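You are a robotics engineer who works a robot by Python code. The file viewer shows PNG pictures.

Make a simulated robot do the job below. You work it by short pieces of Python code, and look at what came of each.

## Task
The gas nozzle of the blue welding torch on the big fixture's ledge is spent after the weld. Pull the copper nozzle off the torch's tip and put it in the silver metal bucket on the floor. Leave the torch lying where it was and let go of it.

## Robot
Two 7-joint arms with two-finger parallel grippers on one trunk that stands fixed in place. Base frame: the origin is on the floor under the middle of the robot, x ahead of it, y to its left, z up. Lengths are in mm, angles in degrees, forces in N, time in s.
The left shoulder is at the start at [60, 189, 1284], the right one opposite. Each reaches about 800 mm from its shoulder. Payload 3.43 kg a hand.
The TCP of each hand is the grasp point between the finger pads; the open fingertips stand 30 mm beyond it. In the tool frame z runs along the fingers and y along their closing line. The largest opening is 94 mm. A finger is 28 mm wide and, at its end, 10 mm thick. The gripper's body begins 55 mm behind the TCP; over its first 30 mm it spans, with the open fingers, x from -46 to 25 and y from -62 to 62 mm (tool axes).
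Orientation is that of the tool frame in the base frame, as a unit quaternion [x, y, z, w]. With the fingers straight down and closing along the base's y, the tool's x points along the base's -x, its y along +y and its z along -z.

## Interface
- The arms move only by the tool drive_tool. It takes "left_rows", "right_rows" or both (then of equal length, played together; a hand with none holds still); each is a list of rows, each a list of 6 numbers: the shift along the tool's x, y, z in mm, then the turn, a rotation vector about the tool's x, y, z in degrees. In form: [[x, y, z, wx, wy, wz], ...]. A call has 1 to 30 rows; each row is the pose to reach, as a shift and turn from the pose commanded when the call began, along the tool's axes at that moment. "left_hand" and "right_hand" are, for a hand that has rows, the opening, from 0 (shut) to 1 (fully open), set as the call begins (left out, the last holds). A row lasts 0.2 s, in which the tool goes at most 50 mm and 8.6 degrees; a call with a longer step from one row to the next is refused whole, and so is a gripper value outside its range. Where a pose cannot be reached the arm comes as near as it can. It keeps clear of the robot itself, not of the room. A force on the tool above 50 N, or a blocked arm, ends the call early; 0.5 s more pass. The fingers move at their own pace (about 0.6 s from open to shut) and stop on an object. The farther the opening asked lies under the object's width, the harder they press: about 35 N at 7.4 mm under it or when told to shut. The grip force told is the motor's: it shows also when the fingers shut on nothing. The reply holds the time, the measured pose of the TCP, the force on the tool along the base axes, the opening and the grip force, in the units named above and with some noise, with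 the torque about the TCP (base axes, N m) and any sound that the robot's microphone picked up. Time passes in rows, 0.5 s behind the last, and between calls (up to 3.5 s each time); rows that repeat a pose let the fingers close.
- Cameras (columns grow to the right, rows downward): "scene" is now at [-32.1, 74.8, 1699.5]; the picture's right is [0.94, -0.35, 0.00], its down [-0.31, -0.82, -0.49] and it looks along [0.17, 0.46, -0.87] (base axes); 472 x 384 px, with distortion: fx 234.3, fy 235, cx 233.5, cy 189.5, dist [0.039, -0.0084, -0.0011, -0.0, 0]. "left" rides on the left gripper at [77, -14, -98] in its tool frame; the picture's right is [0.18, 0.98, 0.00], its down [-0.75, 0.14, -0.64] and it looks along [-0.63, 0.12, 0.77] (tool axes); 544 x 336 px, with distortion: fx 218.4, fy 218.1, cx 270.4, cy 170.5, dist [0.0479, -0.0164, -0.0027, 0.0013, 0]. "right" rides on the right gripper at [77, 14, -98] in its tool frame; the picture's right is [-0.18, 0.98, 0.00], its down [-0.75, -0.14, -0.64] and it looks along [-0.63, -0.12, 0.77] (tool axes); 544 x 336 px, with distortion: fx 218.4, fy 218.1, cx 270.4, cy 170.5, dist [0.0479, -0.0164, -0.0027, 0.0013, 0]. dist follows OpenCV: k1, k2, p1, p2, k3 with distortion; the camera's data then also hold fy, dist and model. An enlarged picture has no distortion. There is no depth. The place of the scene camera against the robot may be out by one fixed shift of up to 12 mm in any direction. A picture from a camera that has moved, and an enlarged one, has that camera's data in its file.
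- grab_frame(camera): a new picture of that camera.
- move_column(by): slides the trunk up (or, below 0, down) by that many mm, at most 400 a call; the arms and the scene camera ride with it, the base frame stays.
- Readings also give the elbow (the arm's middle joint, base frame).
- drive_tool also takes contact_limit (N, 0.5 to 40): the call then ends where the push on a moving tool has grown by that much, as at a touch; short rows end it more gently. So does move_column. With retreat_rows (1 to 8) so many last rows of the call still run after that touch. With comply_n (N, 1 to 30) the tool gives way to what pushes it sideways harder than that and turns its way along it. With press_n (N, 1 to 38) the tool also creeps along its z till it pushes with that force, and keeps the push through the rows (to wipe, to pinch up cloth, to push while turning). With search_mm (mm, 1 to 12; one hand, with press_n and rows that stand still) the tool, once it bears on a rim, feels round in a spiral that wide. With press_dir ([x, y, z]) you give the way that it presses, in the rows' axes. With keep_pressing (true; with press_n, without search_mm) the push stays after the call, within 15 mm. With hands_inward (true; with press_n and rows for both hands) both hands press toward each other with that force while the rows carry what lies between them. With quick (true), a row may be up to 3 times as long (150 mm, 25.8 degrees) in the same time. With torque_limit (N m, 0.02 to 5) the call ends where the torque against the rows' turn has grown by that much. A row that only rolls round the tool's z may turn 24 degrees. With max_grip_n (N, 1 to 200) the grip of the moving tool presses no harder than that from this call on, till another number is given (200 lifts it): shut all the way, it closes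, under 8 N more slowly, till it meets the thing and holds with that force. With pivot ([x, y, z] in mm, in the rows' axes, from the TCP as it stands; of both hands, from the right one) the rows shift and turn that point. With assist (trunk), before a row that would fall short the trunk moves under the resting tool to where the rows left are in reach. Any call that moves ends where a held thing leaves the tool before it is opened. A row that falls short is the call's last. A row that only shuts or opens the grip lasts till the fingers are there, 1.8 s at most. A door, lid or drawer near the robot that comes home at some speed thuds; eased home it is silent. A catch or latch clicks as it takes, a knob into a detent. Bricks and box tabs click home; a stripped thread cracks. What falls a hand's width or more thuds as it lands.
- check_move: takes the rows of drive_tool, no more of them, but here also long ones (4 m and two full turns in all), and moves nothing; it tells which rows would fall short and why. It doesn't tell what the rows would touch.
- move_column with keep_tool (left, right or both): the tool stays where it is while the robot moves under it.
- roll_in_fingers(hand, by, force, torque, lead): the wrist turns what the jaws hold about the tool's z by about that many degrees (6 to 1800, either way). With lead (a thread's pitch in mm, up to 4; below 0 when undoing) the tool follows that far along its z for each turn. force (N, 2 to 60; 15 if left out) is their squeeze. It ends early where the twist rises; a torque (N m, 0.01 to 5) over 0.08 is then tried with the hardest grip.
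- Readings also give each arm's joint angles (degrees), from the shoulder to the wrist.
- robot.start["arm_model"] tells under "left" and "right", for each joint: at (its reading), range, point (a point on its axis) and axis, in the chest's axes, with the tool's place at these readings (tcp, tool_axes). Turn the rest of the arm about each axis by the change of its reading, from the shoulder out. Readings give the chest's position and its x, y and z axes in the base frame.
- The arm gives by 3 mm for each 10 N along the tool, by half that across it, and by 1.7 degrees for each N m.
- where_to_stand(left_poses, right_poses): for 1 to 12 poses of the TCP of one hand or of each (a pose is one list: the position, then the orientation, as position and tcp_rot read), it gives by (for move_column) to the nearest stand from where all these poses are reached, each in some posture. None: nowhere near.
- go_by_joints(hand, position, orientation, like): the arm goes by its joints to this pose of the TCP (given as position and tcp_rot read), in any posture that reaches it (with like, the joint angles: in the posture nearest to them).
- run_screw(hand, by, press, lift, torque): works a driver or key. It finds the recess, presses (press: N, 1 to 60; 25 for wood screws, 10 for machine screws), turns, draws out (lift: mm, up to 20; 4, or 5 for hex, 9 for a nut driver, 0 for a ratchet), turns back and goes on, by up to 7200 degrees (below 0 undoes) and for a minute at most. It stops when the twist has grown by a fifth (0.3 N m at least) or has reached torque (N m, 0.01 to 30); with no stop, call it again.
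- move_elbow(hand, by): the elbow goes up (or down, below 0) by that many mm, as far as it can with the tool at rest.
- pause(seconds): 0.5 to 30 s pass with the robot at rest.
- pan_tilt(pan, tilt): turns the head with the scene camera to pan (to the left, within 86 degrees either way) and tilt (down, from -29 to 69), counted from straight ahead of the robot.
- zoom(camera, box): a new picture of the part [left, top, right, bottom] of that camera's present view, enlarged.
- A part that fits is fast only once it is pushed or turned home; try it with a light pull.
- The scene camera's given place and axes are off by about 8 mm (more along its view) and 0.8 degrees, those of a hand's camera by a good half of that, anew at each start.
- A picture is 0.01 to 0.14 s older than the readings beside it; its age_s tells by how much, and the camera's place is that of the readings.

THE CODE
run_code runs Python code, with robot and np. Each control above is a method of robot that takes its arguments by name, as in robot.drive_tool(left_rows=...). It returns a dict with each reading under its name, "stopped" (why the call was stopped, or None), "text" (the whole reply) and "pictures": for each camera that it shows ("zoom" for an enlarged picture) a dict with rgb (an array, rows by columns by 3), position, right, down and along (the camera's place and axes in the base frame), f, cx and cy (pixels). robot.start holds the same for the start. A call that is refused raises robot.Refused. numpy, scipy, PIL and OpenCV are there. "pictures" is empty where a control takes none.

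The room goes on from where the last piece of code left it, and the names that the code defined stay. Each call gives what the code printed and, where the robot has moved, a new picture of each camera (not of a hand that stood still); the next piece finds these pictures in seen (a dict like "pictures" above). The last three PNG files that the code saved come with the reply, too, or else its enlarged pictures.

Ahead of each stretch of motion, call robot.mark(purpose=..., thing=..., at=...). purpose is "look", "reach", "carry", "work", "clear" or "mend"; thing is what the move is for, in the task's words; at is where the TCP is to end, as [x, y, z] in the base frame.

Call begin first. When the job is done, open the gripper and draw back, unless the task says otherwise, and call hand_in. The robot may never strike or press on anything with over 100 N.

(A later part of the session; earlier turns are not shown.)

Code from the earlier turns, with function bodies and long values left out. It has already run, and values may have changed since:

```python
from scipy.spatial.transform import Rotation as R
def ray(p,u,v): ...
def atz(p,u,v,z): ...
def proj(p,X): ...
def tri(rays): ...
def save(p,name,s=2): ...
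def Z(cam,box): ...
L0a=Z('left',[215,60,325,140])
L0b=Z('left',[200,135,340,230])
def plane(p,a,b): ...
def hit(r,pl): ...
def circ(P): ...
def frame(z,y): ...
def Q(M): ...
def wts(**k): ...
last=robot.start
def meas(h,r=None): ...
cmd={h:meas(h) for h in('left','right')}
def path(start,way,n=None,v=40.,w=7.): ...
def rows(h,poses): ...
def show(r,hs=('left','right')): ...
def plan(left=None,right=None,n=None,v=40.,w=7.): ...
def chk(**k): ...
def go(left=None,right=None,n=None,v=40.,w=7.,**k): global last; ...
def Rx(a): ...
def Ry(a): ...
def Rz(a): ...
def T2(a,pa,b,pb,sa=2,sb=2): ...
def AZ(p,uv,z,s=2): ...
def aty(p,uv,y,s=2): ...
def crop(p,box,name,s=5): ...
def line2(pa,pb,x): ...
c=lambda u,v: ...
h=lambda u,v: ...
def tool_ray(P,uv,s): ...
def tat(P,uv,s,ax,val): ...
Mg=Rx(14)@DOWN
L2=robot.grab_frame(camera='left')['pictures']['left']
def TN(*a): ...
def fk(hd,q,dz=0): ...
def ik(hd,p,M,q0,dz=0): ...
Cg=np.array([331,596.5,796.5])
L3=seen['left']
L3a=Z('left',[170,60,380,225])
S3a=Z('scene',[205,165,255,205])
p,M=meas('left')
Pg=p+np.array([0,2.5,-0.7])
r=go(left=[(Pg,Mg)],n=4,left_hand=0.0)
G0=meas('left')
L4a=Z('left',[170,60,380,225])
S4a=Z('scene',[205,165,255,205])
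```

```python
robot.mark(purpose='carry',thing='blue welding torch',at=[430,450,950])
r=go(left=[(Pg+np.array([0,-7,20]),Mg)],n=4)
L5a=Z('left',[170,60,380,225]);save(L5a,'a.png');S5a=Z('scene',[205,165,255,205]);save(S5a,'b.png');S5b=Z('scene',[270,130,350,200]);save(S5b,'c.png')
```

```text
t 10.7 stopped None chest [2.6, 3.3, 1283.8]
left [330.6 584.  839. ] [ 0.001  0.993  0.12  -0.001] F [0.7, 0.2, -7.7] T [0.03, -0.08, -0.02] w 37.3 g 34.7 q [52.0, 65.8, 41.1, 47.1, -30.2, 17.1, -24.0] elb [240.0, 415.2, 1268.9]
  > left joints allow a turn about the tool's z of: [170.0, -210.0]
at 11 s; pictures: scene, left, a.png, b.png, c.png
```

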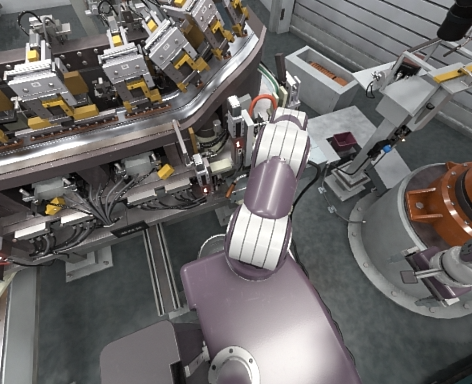

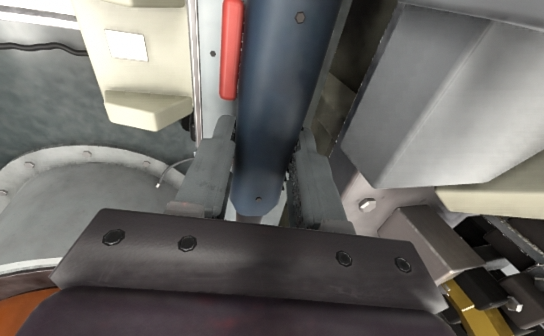

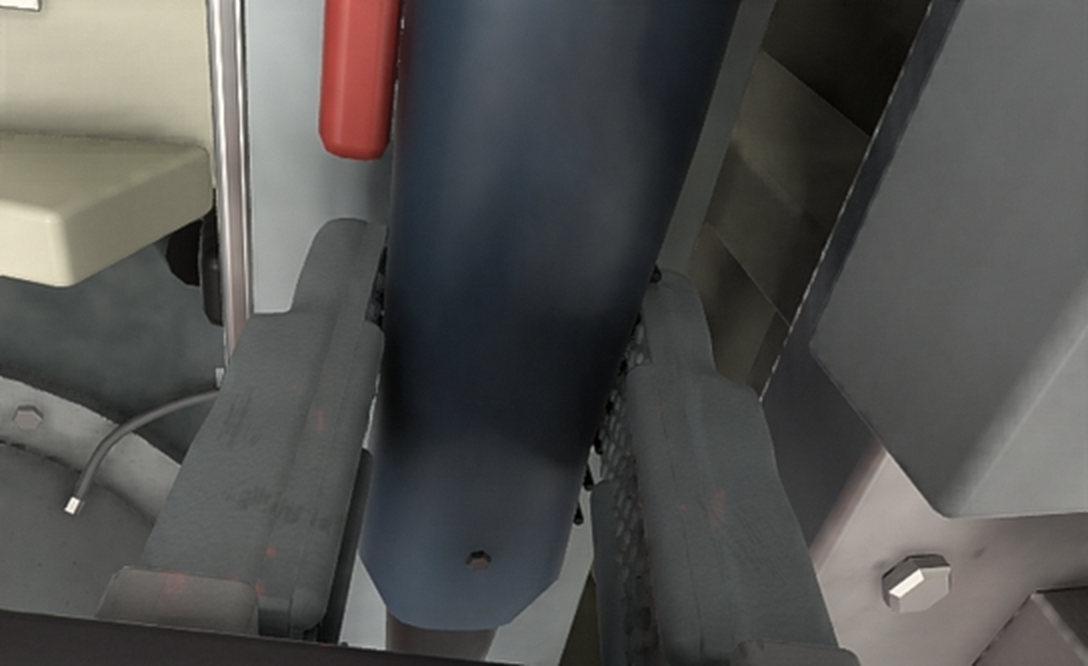

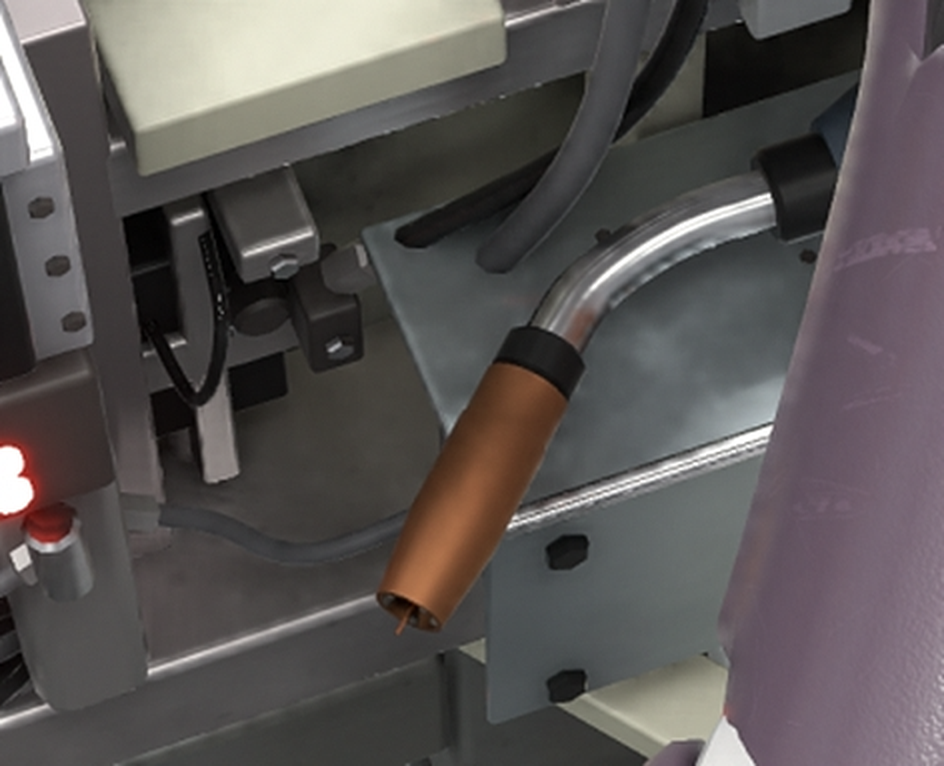

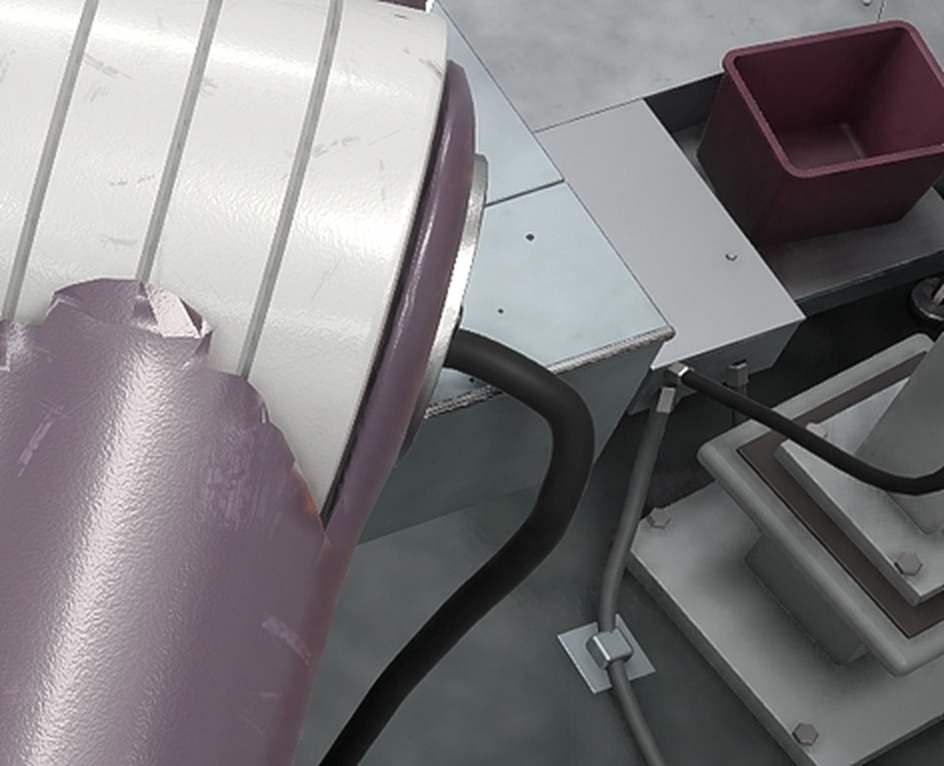

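```python
tip0=np.array([107.5,523,797.]);base0=np.array([153,568,798.])
tipL=G0[1].T@(tip0-G0[0]);baseL=G0[1].T@(base0-G0[0])
for q1,q2 in [((352,152),(419,99)),((400,240),(487,178)),((470,338),(561,280)),((528,414),(606,361))]:
    a_,b_=AZ(L0a,q1,796),AZ(L0a,q2,796);print((a_+b_)/2,np.linalg.norm(a_-b_))
Pp=np.array([470,410,985.]);Mp=Rz(40)@Mg
tip=Pp+Mp@tipL;base=Pp+Mp@baseL;ax=(base-tip)/np.linalg.norm(base-tip);print(tip,base,ax)
Mr=frame(ax,np.cross(ax,[0,0,1]));print(Mr)
def sim(hd,poses,dz=0):
    q=np.array(last[hd+'_joint angles'])
    for p,M in poses:
        q,e=ik(hd,p,M,q,dz);print(p.round(),q.round(),round(e,1))
lw=[(np.array([336,535,885.]),Rz(3)@Mg),(Pp,Mp)]
hd_=np.array([np.cos(np.radians(35)),np.sin(np.radians(35)),0])
Mmid=frame(hd_*np.sin(np.radians(45))+np.array([0,0,-np.cos(np.radians(45))]),[.7,.4,.6])
rw=[(tip-100*ax,Mr)]
chk(left=lw,right=rw)
P=plan(left=lw,right=rw);sim('right',P['right'])
```

```text
[106.804 522.948 796.   ] 16.86223043021536
[120.631 536.425 796.   ] 21.712999818348212
[138.128 554.165 796.   ] 22.682579305650005
[152.943 567.956 796.   ] 20.41836776215281
[342.716 215.551 959.439] [348.552 279.267 960.982] [0.091 0.996 0.024]
[[-0.002  0.996  0.091]
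 [-0.024 -0.091  0.996]
 [ 1.     0.     0.024]]
24 rows: right hand would fall short: row 14, 15, 16, 17, 18, 19, 20, 21, 22, 23, 24 (row 14: joint 6 at its end (1 is at the shoulder); short by 11.0 mm and 8.0 degrees; another posture of the arm reaches the last pose; with assist the robot looks for a place from which the rows are in reach)
[ 413.   13. 1079.] [-30.  24.  35.  85.   1.  37.  30.] 0.0
[ 412.   15. 1077.] [-29.  24.  35.  84.   3.  37.  28.] 0.0
[ 410.   18. 1074.] [-28.  25.  35.  84.   8.  38.  26.] 0.0
[ 407.   22. 1069.] [-27.  26.  35.  83.  14.  38.  23.] 0.0
[ 403.   27. 1063.] [-26.  27.  36.  82.  21.  40.  19.] 0.0
[ 399.   32. 1057.] [-24.  28.  37.  81.  28.  41.  15.] 0.0
[ 394.   38. 1050.] [-23.  29.  38.  80.  36.  43.  11.] 0.0
[ 390.   43. 1044.] [-21.  31.  40.  79.  42.  45.   8.] 0.0
[ 386.   48. 1037.] [-20.  32.  41.  78.  49.  47.   5.] 0.0
[ 382.   54. 1031.] [-18.  34.  43.  77.  55.  49.   3.] 0.0
[ 378.   59. 1025.] [-17.  36.  45.  76.  61.  52.   0.] 0.0
[ 374.   64. 1018.] [-16.  38.  46.  75.  67.  55.  -2.] 0.0
[ 369.   70. 1012.] [-16.  69. -11. 112.  78.  55. -14.] 1.8
[ 365.   75. 1006.] [-17.  71. -12. 115.  85.  55. -16.] 15.2
[361.  81. 999.] [-17.  72. -12. 116.  90.  55. -16.] 30.0
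[357.  86. 993.] [-19.  32.  66.  67.  90.  55.  -2.] 43.9
[353.  91. 986.] [-21.  22.  95.  41.  93.  55.   9.] 53.5
[349.  97. 980.] [-22.  23.  95.  40.  98.  55.   9.] 62.9
[344. 102. 974.] [-24.  25.  95.  40. 104.  55.  11.] 72.9
[341. 107. 968.] [-26.  28.  95.  39. 109.  55.  13.] 82.4
[338. 111. 963.] [-27.  29.  95.  37. 113.  55.  14.] 89.9
[335. 114. 960.] [-28.  31.  95.  36. 115.  55.  16.] 95.2
[334. 115. 958.] [-29.  32.  95.  35. 117.  55.  17.] 98.3
[334. 116. 957.] [-29.  32.  95.  35. 118.  55.  17.] 99.4
at 11 s; pictures: scene
```

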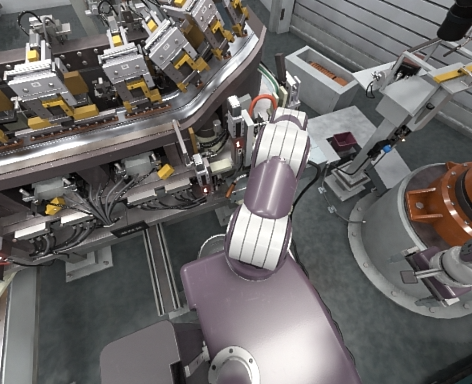

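```python
def ease(n,a=.25):
    t=np.arange(1,n+1)/n
    return np.where(t<a,t*t/(2*a),np.where(t>1-a,(1-a)-(1-t)**2/(2*a),t-a/2))/(1-a)
def jpath(hd,qt,pt,Mt,n,dz=0,lin=False):
    q0=np.array(last[hd+'_joint angles']);a0,M0,_=fk(hd,q0,dz);a1,M1,_=fk(hd,qt,dz);out=[]
    for e in ease(n):
        a,M,_=fk(hd,q0+(qt-q0)*e,dz)
        p=cmd[hd][0]*(1-e)+pt*e if lin else a+(cmd[hd][0]-a0)*(1-e)+(pt-a1)*e
        out.append((p,M))
    out[-1]=(pt,Mt);return out
def steps(hd,poses):
    pp=[cmd[hd]]+poses
    return max(np.linalg.norm(a[0]-b[0]) for a,b in zip(pp,pp[1:])),max(np.degrees(R.from_matrix(a[1].T@b[1]).magnitude()) for a,b in zip(pp,pp[1:]))
for name,M_ in [('cam up',Mr),('cam in',Mr@Rz(-90)),('cam down',Mr@Rz(180))]:
    q,e=ik('right',tip-100*ax,M_,np.array([-20,60,50,80,-60,-80,0.]));print(name,M_[:,0],q.round(),e)
    q2,e=ik('right',tip+12*ax,M_,q);print('   ',q2.round(),e)
    for lin in (False,True):
        J=jpath('right',q,tip-100*ax,M_,24,lin=lin);print(steps('right',J),robot.check_move(right_rows=rows('right',J))['text'],[p.round() for p,_ in J[::5]])
```

```text
cam up [-0.002 -0.024  1.   ] [-22.  80.  30.  82. -64. -96. 170.] 0.006276530692405002
    [-39.  99. -12.  98. -45. -94. 172.] 18.21941310647502
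(np.float64(20.971732647793743), np.float64(11.050570555874794)) every row is in reach [array([ 415.,   13., 1078.]), array([ 467.,   20., 1026.]), array([495.,  66., 961.]), array([436., 116., 933.]), array([349., 121., 950.])]
(np.float64(9.946311600047762), np.float64(11.050570555874794)) every row is in reach [array([ 413.,   13., 1079.]), array([ 400.,   30., 1059.]), array([ 378.,   59., 1025.]), array([356.,  87., 991.]), array([337., 112., 962.])]
cam in [-0.996  0.091  0.   ] [-22.  76.  38.  76. -64. -96.  81.] 0.003235627279443203
    [-39.  80.  30.  68. -46. -90.  92.] 0.0010683267816627524
(np.float64(21.225743293426667), np.float64(7.71132413217572)) every row is in reach [array([ 415.,   13., 1078.]), array([ 468.,   21., 1026.]), array([497.,  66., 962.]), array([438., 116., 934.]), array([349., 121., 950.])]
(np.float64(9.946311600047762), np.float64(7.71132413217572)) every row is in reach [array([ 413.,   13., 1079.]), array([ 400.,   30., 1059.]), array([ 378.,   59., 1025.]), array([356.,  87., 991.]), array([337., 112., 962.])]
cam down [ 0.002  0.024 -1.   ] [-22.  71.  48.  68. -64. -94.  -6.] 0.0010865653880246615
    [-39.  76.  40.  60. -46. -88.   3.] 0.0010649449728810372
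(np.float64(21.685655890287514), np.float64(7.114856729720406)) every row is in reach [array([ 415.,   13., 1078.]), array([ 469.,   21., 1026.]), array([500.,  66., 963.]), array([442., 116., 935.]), array([350., 121., 951.])]
(np.float64(9.946311600047762), np.float64(7.114856729720406)) right hand would fall short: row 10, 11, 12, 13, 14, 15, 16, 17, 18, 19, 20, 21, 22, 23, 24 (row 10: joint 3 at its end (1 is at the shoulder); short by 5.0 mm and 4.0 degrees; another posture of the arm reaches the last pose; with assist the robot looks for a place from which the rows are in reach) [array([ 413.,   13., 1079.]), array([ 400.,   30., 1059.]), array([ 378.,   59., 1025.]), array([356.,  87., 991.]), array([337., 112., 962.])]
at 11 s; pictures: scene
```

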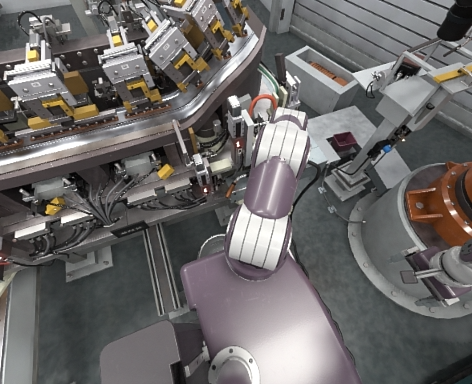

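```python
Mr=frame(ax,[0,0,1])
q,e=ik('right',tip-90*ax,Mr,np.array([-20,60,50,80,-60,-80,60.]));print(q,e)
n=24
PP={'left':path(cmd['left'],lw,n),'right':jpath('right',q,tip-90*ax,Mr,n)}
def play(P,**k):
    global last
    last=robot.drive_tool(**{h_+'_rows':rows(h_,x) for h_,x in P.items()},**k)
    for h_,x in P.items():cmd[h_]=x[-1] if last['stopped'] is None else meas(h_)
    show(last);return last
t=robot.check_move(**{h_+'_rows':rows(h_,x) for h_,x in PP.items()})['text'];print(t,steps('left',PP['left']),steps('right',PP['right']))
if t.startswith('every row'):
    robot.mark(purpose='carry',thing='blue welding torch',at=list(map(float,Pp)))
    r=play(PP,right_hand=0.55)
    R1=robot.grab_frame(camera='right')['pictures']['right'];save(R1,'a.png',3)
```

```text
[-23.379  73.236  43.873  70.139 -61.732 -94.742  83.644] 0.0014878021940941295
every row is in reach (np.float64(16.243712528941185), np.float64(2.539585367835177)) (np.float64(21.369951606320313), np.float64(7.633626174755329))
t 16.8 stopped None chest [3.5, 3.2, 1282.9]
left [470.1 411.  985.6] [-0.339  0.933  0.115 -0.044] F [0.3, 0.3, -8.0] T [-0.05, 0.15, -0.05] w 36.6 g 34.4 q [22.5, 43.5, 46.9, 47.3, -18.2, 48.1, 30.3] elb [306.2, 288.7, 1361.7]
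right [334.6 126.2 958.1] [0.031 0.7   0.713 0.033] F [0.2, 0.3, 0.4] T [-0.01, -0.03, -0.02] w 52.3 g 0.0 q [-23.3, 78.0, 33.2, 79.4, -62.0, -96.3, 80.4] elb [325.5, -75.0, 1227.4]
  > left joints allow a turn about the tool's z of: [200.0, -140.0]
  > right joints allow a turn about the tool's z of: [90.0, -260.0]
at 17 s; pictures: scene, right, left, a.png
```

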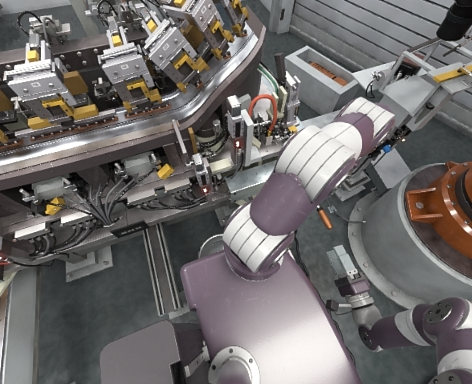

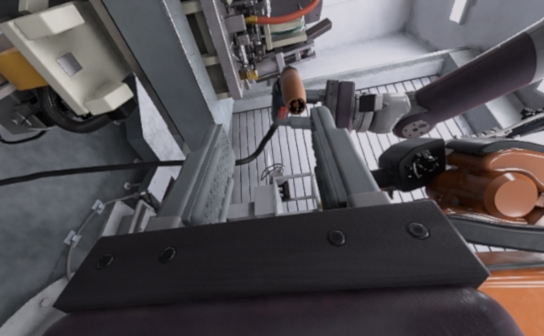

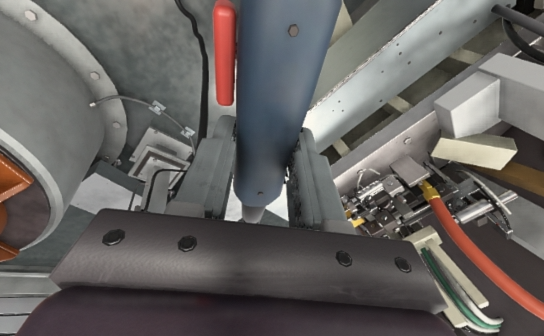

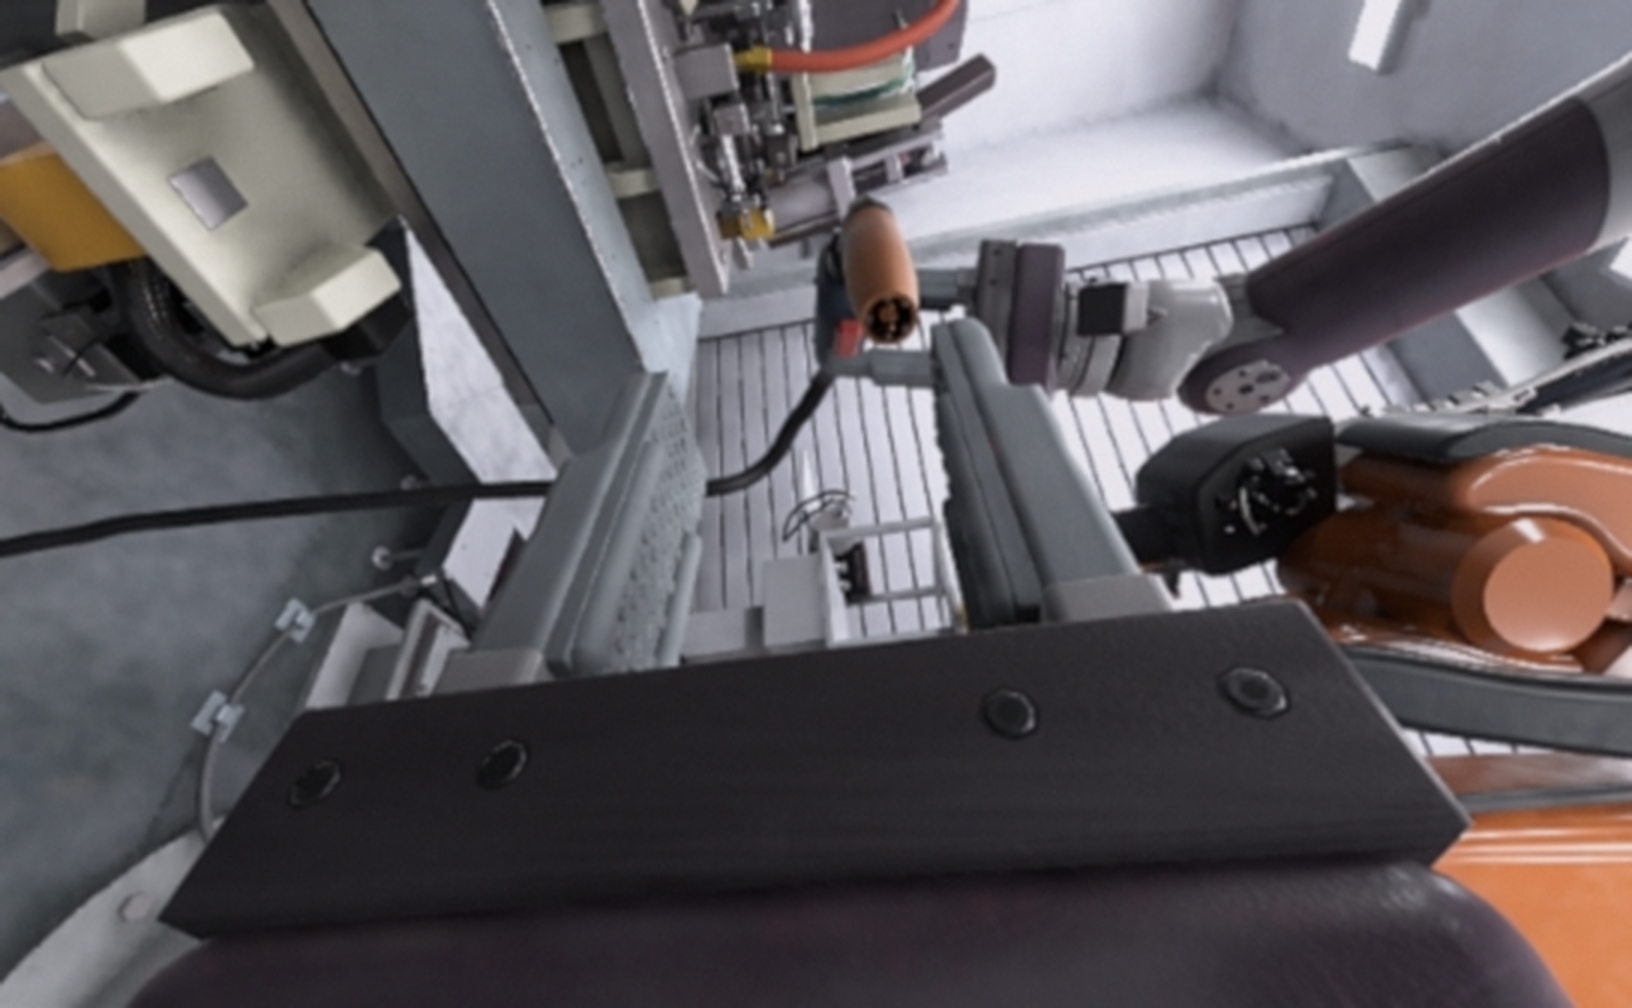

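```python
R1a=Z('right',[245,55,345,130]);S6a=Z('scene',[300,195,370,285]);L6a=Z('left',[170,60,380,225]);L6=seen['left']
save(R1a,'a.png');save(S6a,'b.png');save(L6a,'c.png')
```

```text
at 17 s; pictures: a.png, b.png, c.png
```

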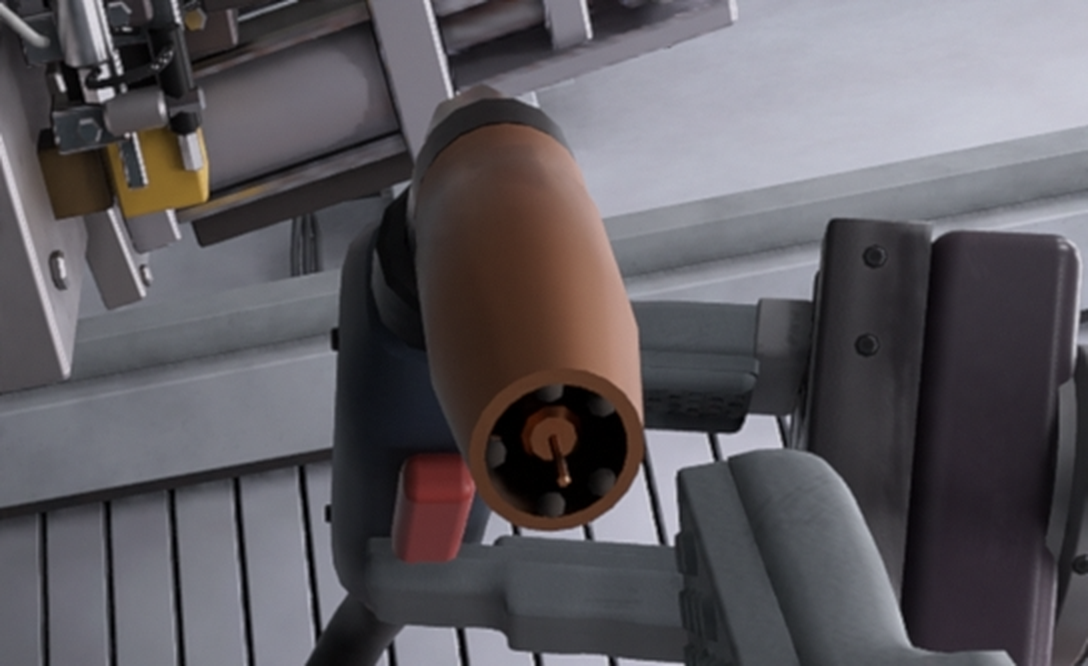

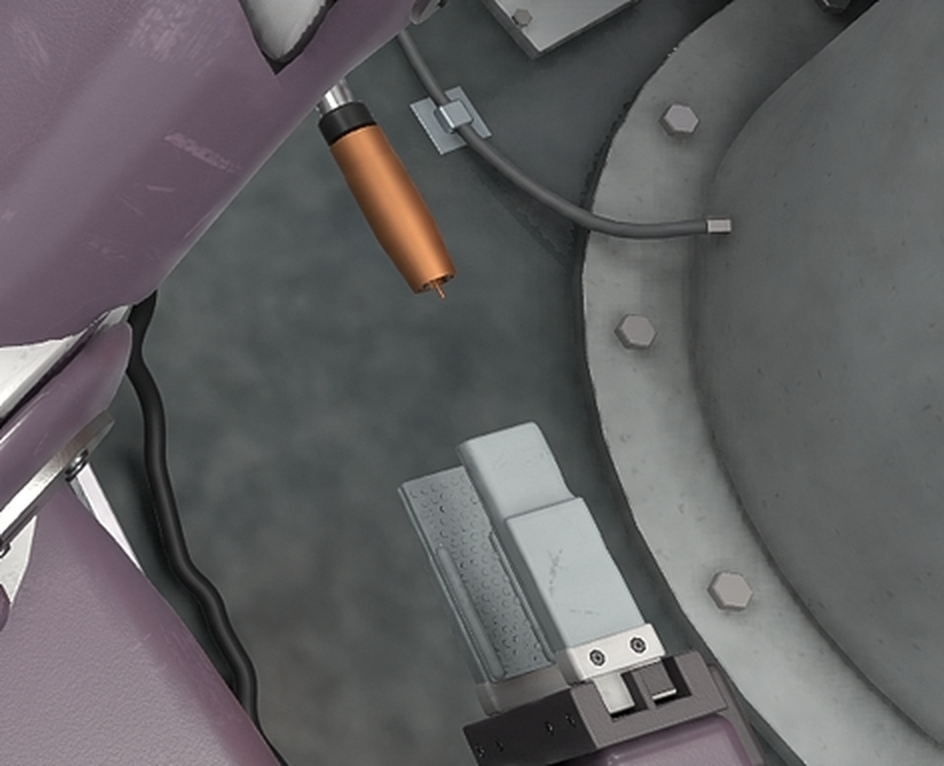

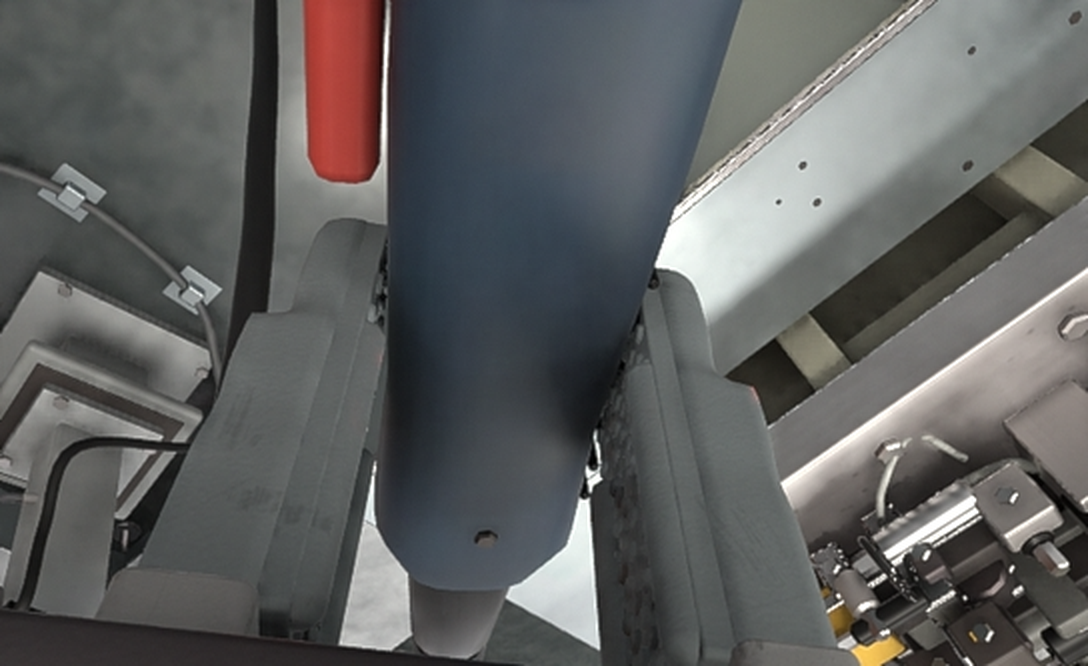

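```python
p,M=meas('right')
offs=[]
for X,uv in [((14,41,0),(507,517)),((-14,41,0),(583,498)),((14,36,30),(462,439)),((-14,36,30),(538,420)),((14,-26.1,30),(401,485))]:
    d=np.array(uv)-proj(S6a,p+M@X)*2;offs.append(d);print(X,d)
off=np.mean(offs,0)
for X,uv in [((14,26.1,30),(933,323)),((14,-26.1,30),(668,372)),((-14,-26.1,30),(706,470))]:print(X,uv,proj(R1,p+M@X)*3+1)
tipm,e1=T2(R1a,(557,449),S6a,np.array((436,283))-off);basem,e2=T2(R1a,(497,180),S6a,np.array((353,138))-off)
print(tipm,e1,basem,e2,np.linalg.norm(tipm-basem),M.T@(tipm-p),M.T@(basem-p))
# axis from silhouettes
def midplane(P,l1,l2,r1,r2):
    m1=ray(P,*h(*l1))[1]+ray(P,*h(*r1))[1];m2=ray(P,*h(*l2))[1]+ray(P,*h(*r2))[1];n=np.cross(m1,m2);return n/np.linalg.norm(n)
n1=midplane(R1a,(472,470),(417,200),(641,430),(578,165));n2=midplane(S6a,(416,293),(329,148),(456,273),(379,125))
a2=np.cross(n1,n2);a2/=np.linalg.norm(a2);print(a2,(basem-tipm)/np.linalg.norm(basem-tipm))
pl_,Ml=meas('left')
for ang in (4,6,8,10):
    Rm=Ry(ang);c0=np.array([0,0,21.]);t_=pl_+Ml@(c0+Rm@(tipL-c0));b_=pl_+Ml@(c0+Rm@(baseL-c0));print(ang,t_,b_,(b_-t_)/np.linalg.norm(b_-t_))
```

```text
(14, 41, 0) [-1.25   8.396]
(-14, 41, 0) [ 1.327 11.004]
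(14, 36, 30) [-1.032 10.002]
(-14, 36, 30) [ 3.174 11.674]
(14, -26.1, 30) [-0.829 13.226]
(14, 26.1, 30) (933, 323) [919.113 333.014]
(14, -26.1, 30) (668, 372) [678.015 374.574]
(-14, -26.1, 30) (706, 470) [713.961 476.166]
[351.401 213.282 982.9  ] [0.3495047983685765, 0.3495047983685365] [351.26  275.98  983.729] [1.6567788933640173, 1.6567788933640908] 62.70380856657649 [-8.908 23.146 88.688] [ -3.099  22.833 151.121]
[0.03  0.999 0.012] [-0.002  1.     0.013]
4 [346.139 214.653 975.81 ] [350.93  278.455 974.227] [ 0.075  0.997 -0.025]
6 [348.221 213.944 983.271] [352.407 277.734 980.186] [ 0.065  0.997 -0.048]
8 [350.501 213.415 990.689] [354.044 277.155 986.119] [ 0.055  0.996 -0.071]
10 [352.977 213.067 998.054] [355.839 276.719 992.018] [ 0.045  0.995 -0.094]
at 17 s; pictures: none, as the robot has not moved
```

```python
ax=np.array([0.03,1,0.0]);ax/=np.linalg.norm(ax);tip=np.array([351,213.3,983.]);Mr=frame(ax,[0,0,1])
Pr=tip+13*ax
way=[(tip-48*ax,Mr),(Pr,Mr)]
chk(right=way+[(Pr-100*ax,Mr)])
robot.mark(purpose='reach',thing='copper nozzle',at=list(map(float,Pr)))
r=go(right=way,n=8)
R2a=Z('right',[205,75,345,185]);S7a=Z('scene',[305,195,355,260]);save(R2a,'a.png');save(S7a,'b.png')
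```

```text
8 rows: every row is in reach
t 18.9 stopped None chest [3.5, 3.7, 1282.9]
right [350.5 226.  983.7] [0.011 0.706 0.708 0.01 ] F [0.3, 0.1, 0.2] T [0.03, -0.02, 0.01] w 52.3 g 0.1 q [-36.4, 76.2, 26.3, 74.7, -51.9, -88.5, 92.3] elb [304.2, -10.9, 1250.3]
  > right joints allow a turn about the tool's z of: [80.0, -270.0]
at 19 s; pictures: scene, right, a.png, b.png
```

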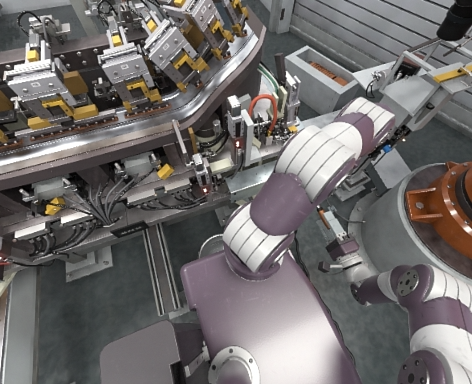

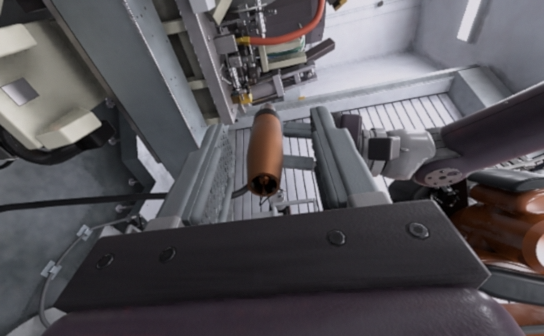

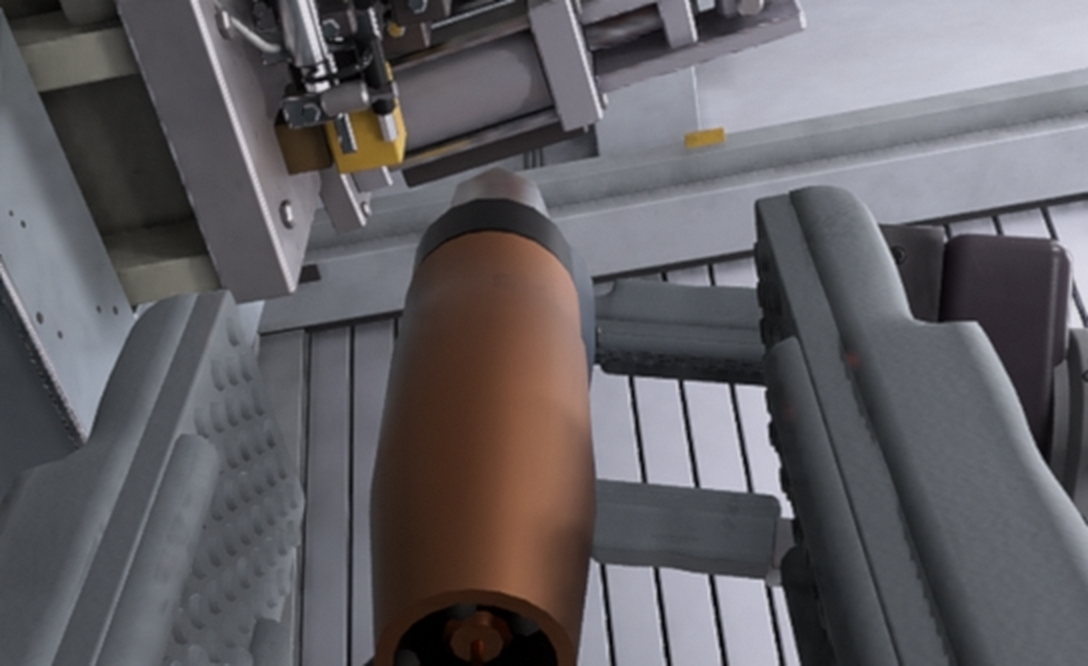

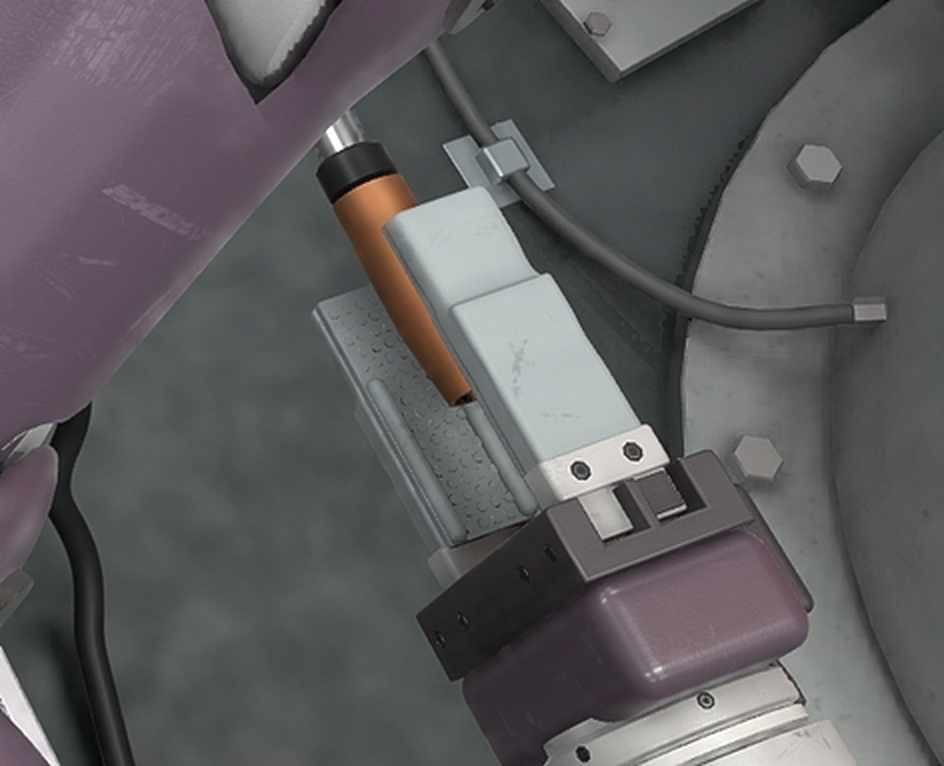

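```python
R2b=Z('right',[205,100,335,205]);save(R2b,'a.png');S7b=Z('scene',[312,200,345,235]);save(S7b,'b.png')
p,M=meas('right')
offs=[]
for X,uv in [((14,41,0),(453,307)),((-14,41,0),(552,275)),((14,36,30),(392,213)),((-14,36,30),(486,184)),((14,-26.1,30),(314,308))]:
    d=np.array(uv)-proj(S7a,p+M@X)*2;offs.append(d);print(X,d)
off=np.mean(offs,0)
tm,e1=T2(seen['right'],(264,184),S7a,np.array((478,391))-off,1,2);bm,e2=T2(R2a,(493,305),S7a,np.array((368,191))-off)
print(M.T@(tm-p),e1,M.T@(bm-p),e2)
t2,e=T2(seen['right'],(264,184),R1a,(557,449),1,2);print(M.T@(t2-p),e)
```

```text
(14, 41, 0) [-4.856 12.117]
(-14, 41, 0) [-1.033 12.666]
(14, 36, 30) [-1.675 11.614]
(-14, 36, 30) [-0.906 13.815]
(14, -26.1, 30) [-6.901 18.971]
[ -3.808  -3.651 -12.397] [0.03831069092039143, 0.03831069092042603] [-3.204 -2.576 49.795] [0.9263676459777855, 0.9263676459778529]
[  3.575  -1.631 -20.721] [0.2996688150397062, 0.2996688150395846]
at 19 s; pictures: a.png, b.png
```

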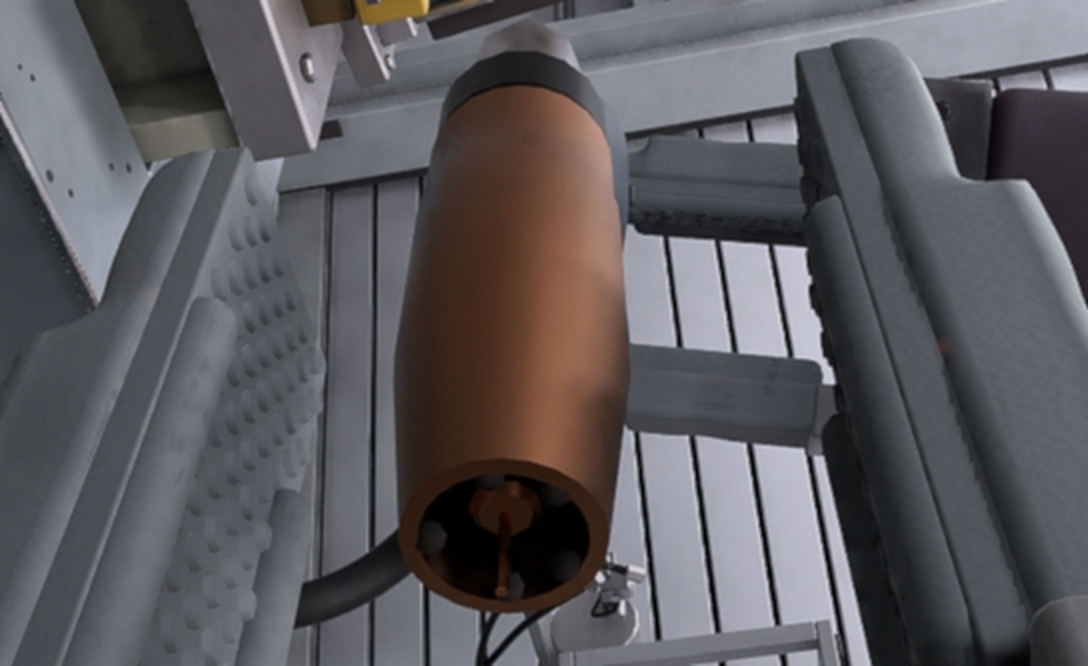

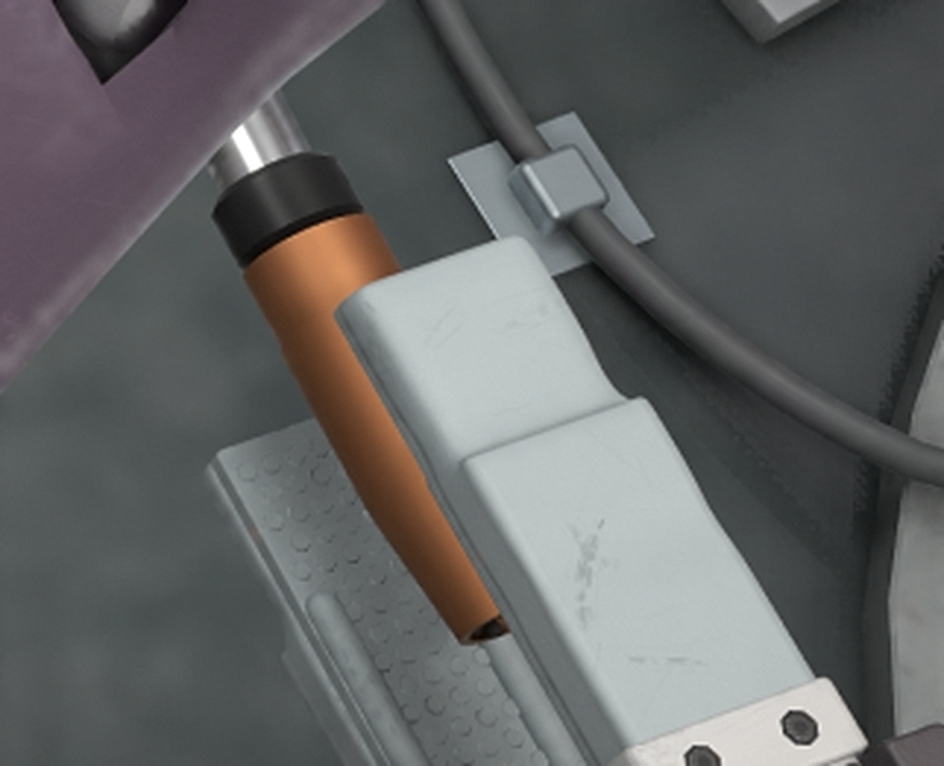

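```python
Pr=Pr+Mr@np.array([-3,-2,0.])
r=go(right=[(Pr,Mr)],n=4,right_hand=0.0);show(r,('left',))
R3a=Z('right',[205,100,335,205]);save(R3a,'a.png');S8=Z('scene',[312,200,345,235]);save(S8,'b.png')
```

```text
t 20.1 stopped None chest [3.5, 3.7, 1282.9]
right [352.1 226.8 982.3] [0.01  0.706 0.708 0.008] F [-2.6, -1.2, 2.7] T [0.13, -0.06, 0.1] w 18.7 g 35.2 q [-36.2, 76.8, 25.9, 74.0, -52.3, -88.2, 92.7] elb [301.7, -10.8, 1251.6]
  > right joints allow a turn about the tool's z of: [80.0, -270.0]
t 20.1 stopped None chest [3.5, 3.7, 1282.9]
left [471.  410.5 985. ] [-0.342  0.932  0.116 -0.041] F [1.9, 2.0, -10.5] T [0.08, -0.01, 0.13] w 36.9 g 33.8 q [22.4, 43.4, 47.0, 47.2, -18.5, 47.9, 31.1] elb [306.2, 288.7, 1361.7]
  > right joints allow a turn about the tool's z of: [80.0, -270.0]
at 20 s; pictures: scene, right, a.png, b.png
```

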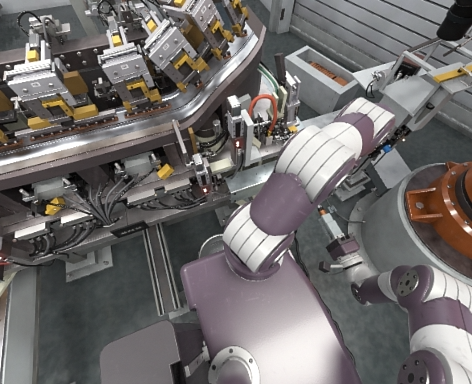

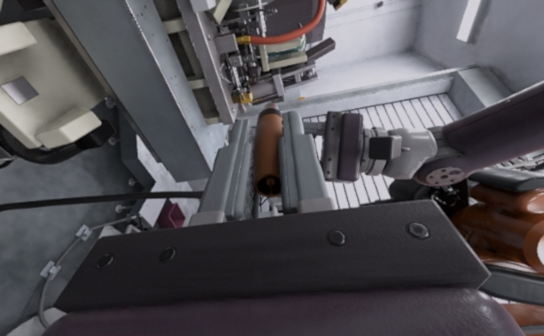

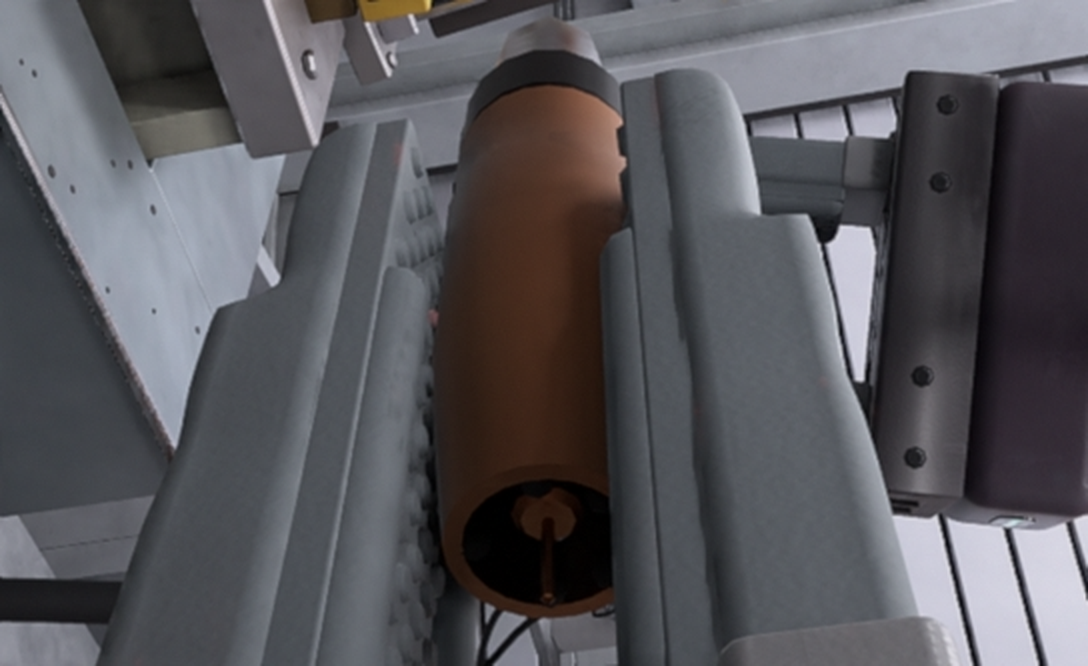

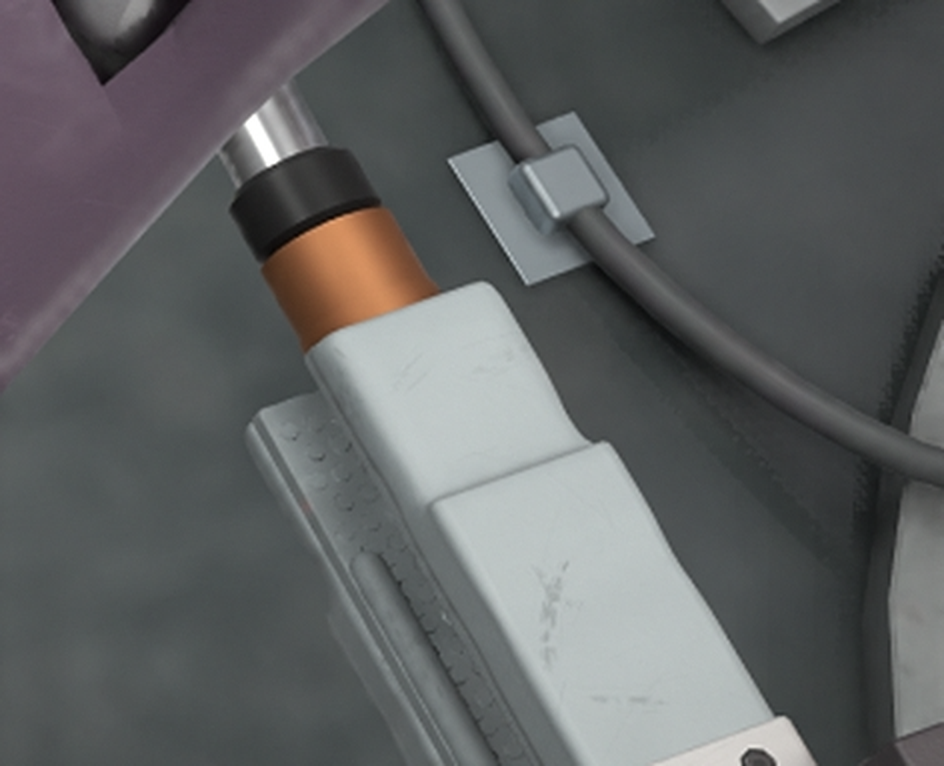

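```python
Pe=Pr-90*ax+np.array([0,0,1.5])
robot.mark(purpose='work',thing='copper nozzle',at=list(map(float,Pe)))
r=go(right=[(Pr-8*ax+np.array([0,0,1.5]),Mr),(Pe,Mr)],n=24,contact_limit=24);show(r,('left',))
R4a=Z('right',[205,70,335,205]);save(R4a,'a.png');S9=Z('scene',[305,195,355,260]);save(S9,'b.png');L7a=Z('left',[170,60,380,225]);save(L7a,'c.png')
```

```text
t 25.3 stopped None chest [3.6, 3.2, 1282.9]
right [350.2 135.3 984.1] [0.013 0.706 0.708 0.01 ] F [0.0, 1.1, 0.2] T [0.0, -0.02, 0.02] w 18.2 g 34.5 q [-22.7, 72.9, 31.7, 80.8, -65.6, -92.4, 85.1] elb [335.7, -73.0, 1256.6]
  > right joints allow a turn about the tool's z of: [90.0, -270.0]
  > heard: pop
t 25.3 stopped None chest [3.6, 3.2, 1282.9]
left [469.7 411.2 985.4] [-0.339  0.933  0.114 -0.044] F [-0.2, 0.3, -8.3] T [-0.09, 0.11, -0.01] w 36.8 g 32.9 q [22.5, 43.4, 46.9, 47.3, -18.1, 48.1, 30.2] elb [306.2, 288.7, 1361.7]
  > right joints allow a turn about the tool's z of: [90.0, -270.0]
  > heard: pop
at 25 s; pictures: scene, right, a.png, b.png, c.png
```

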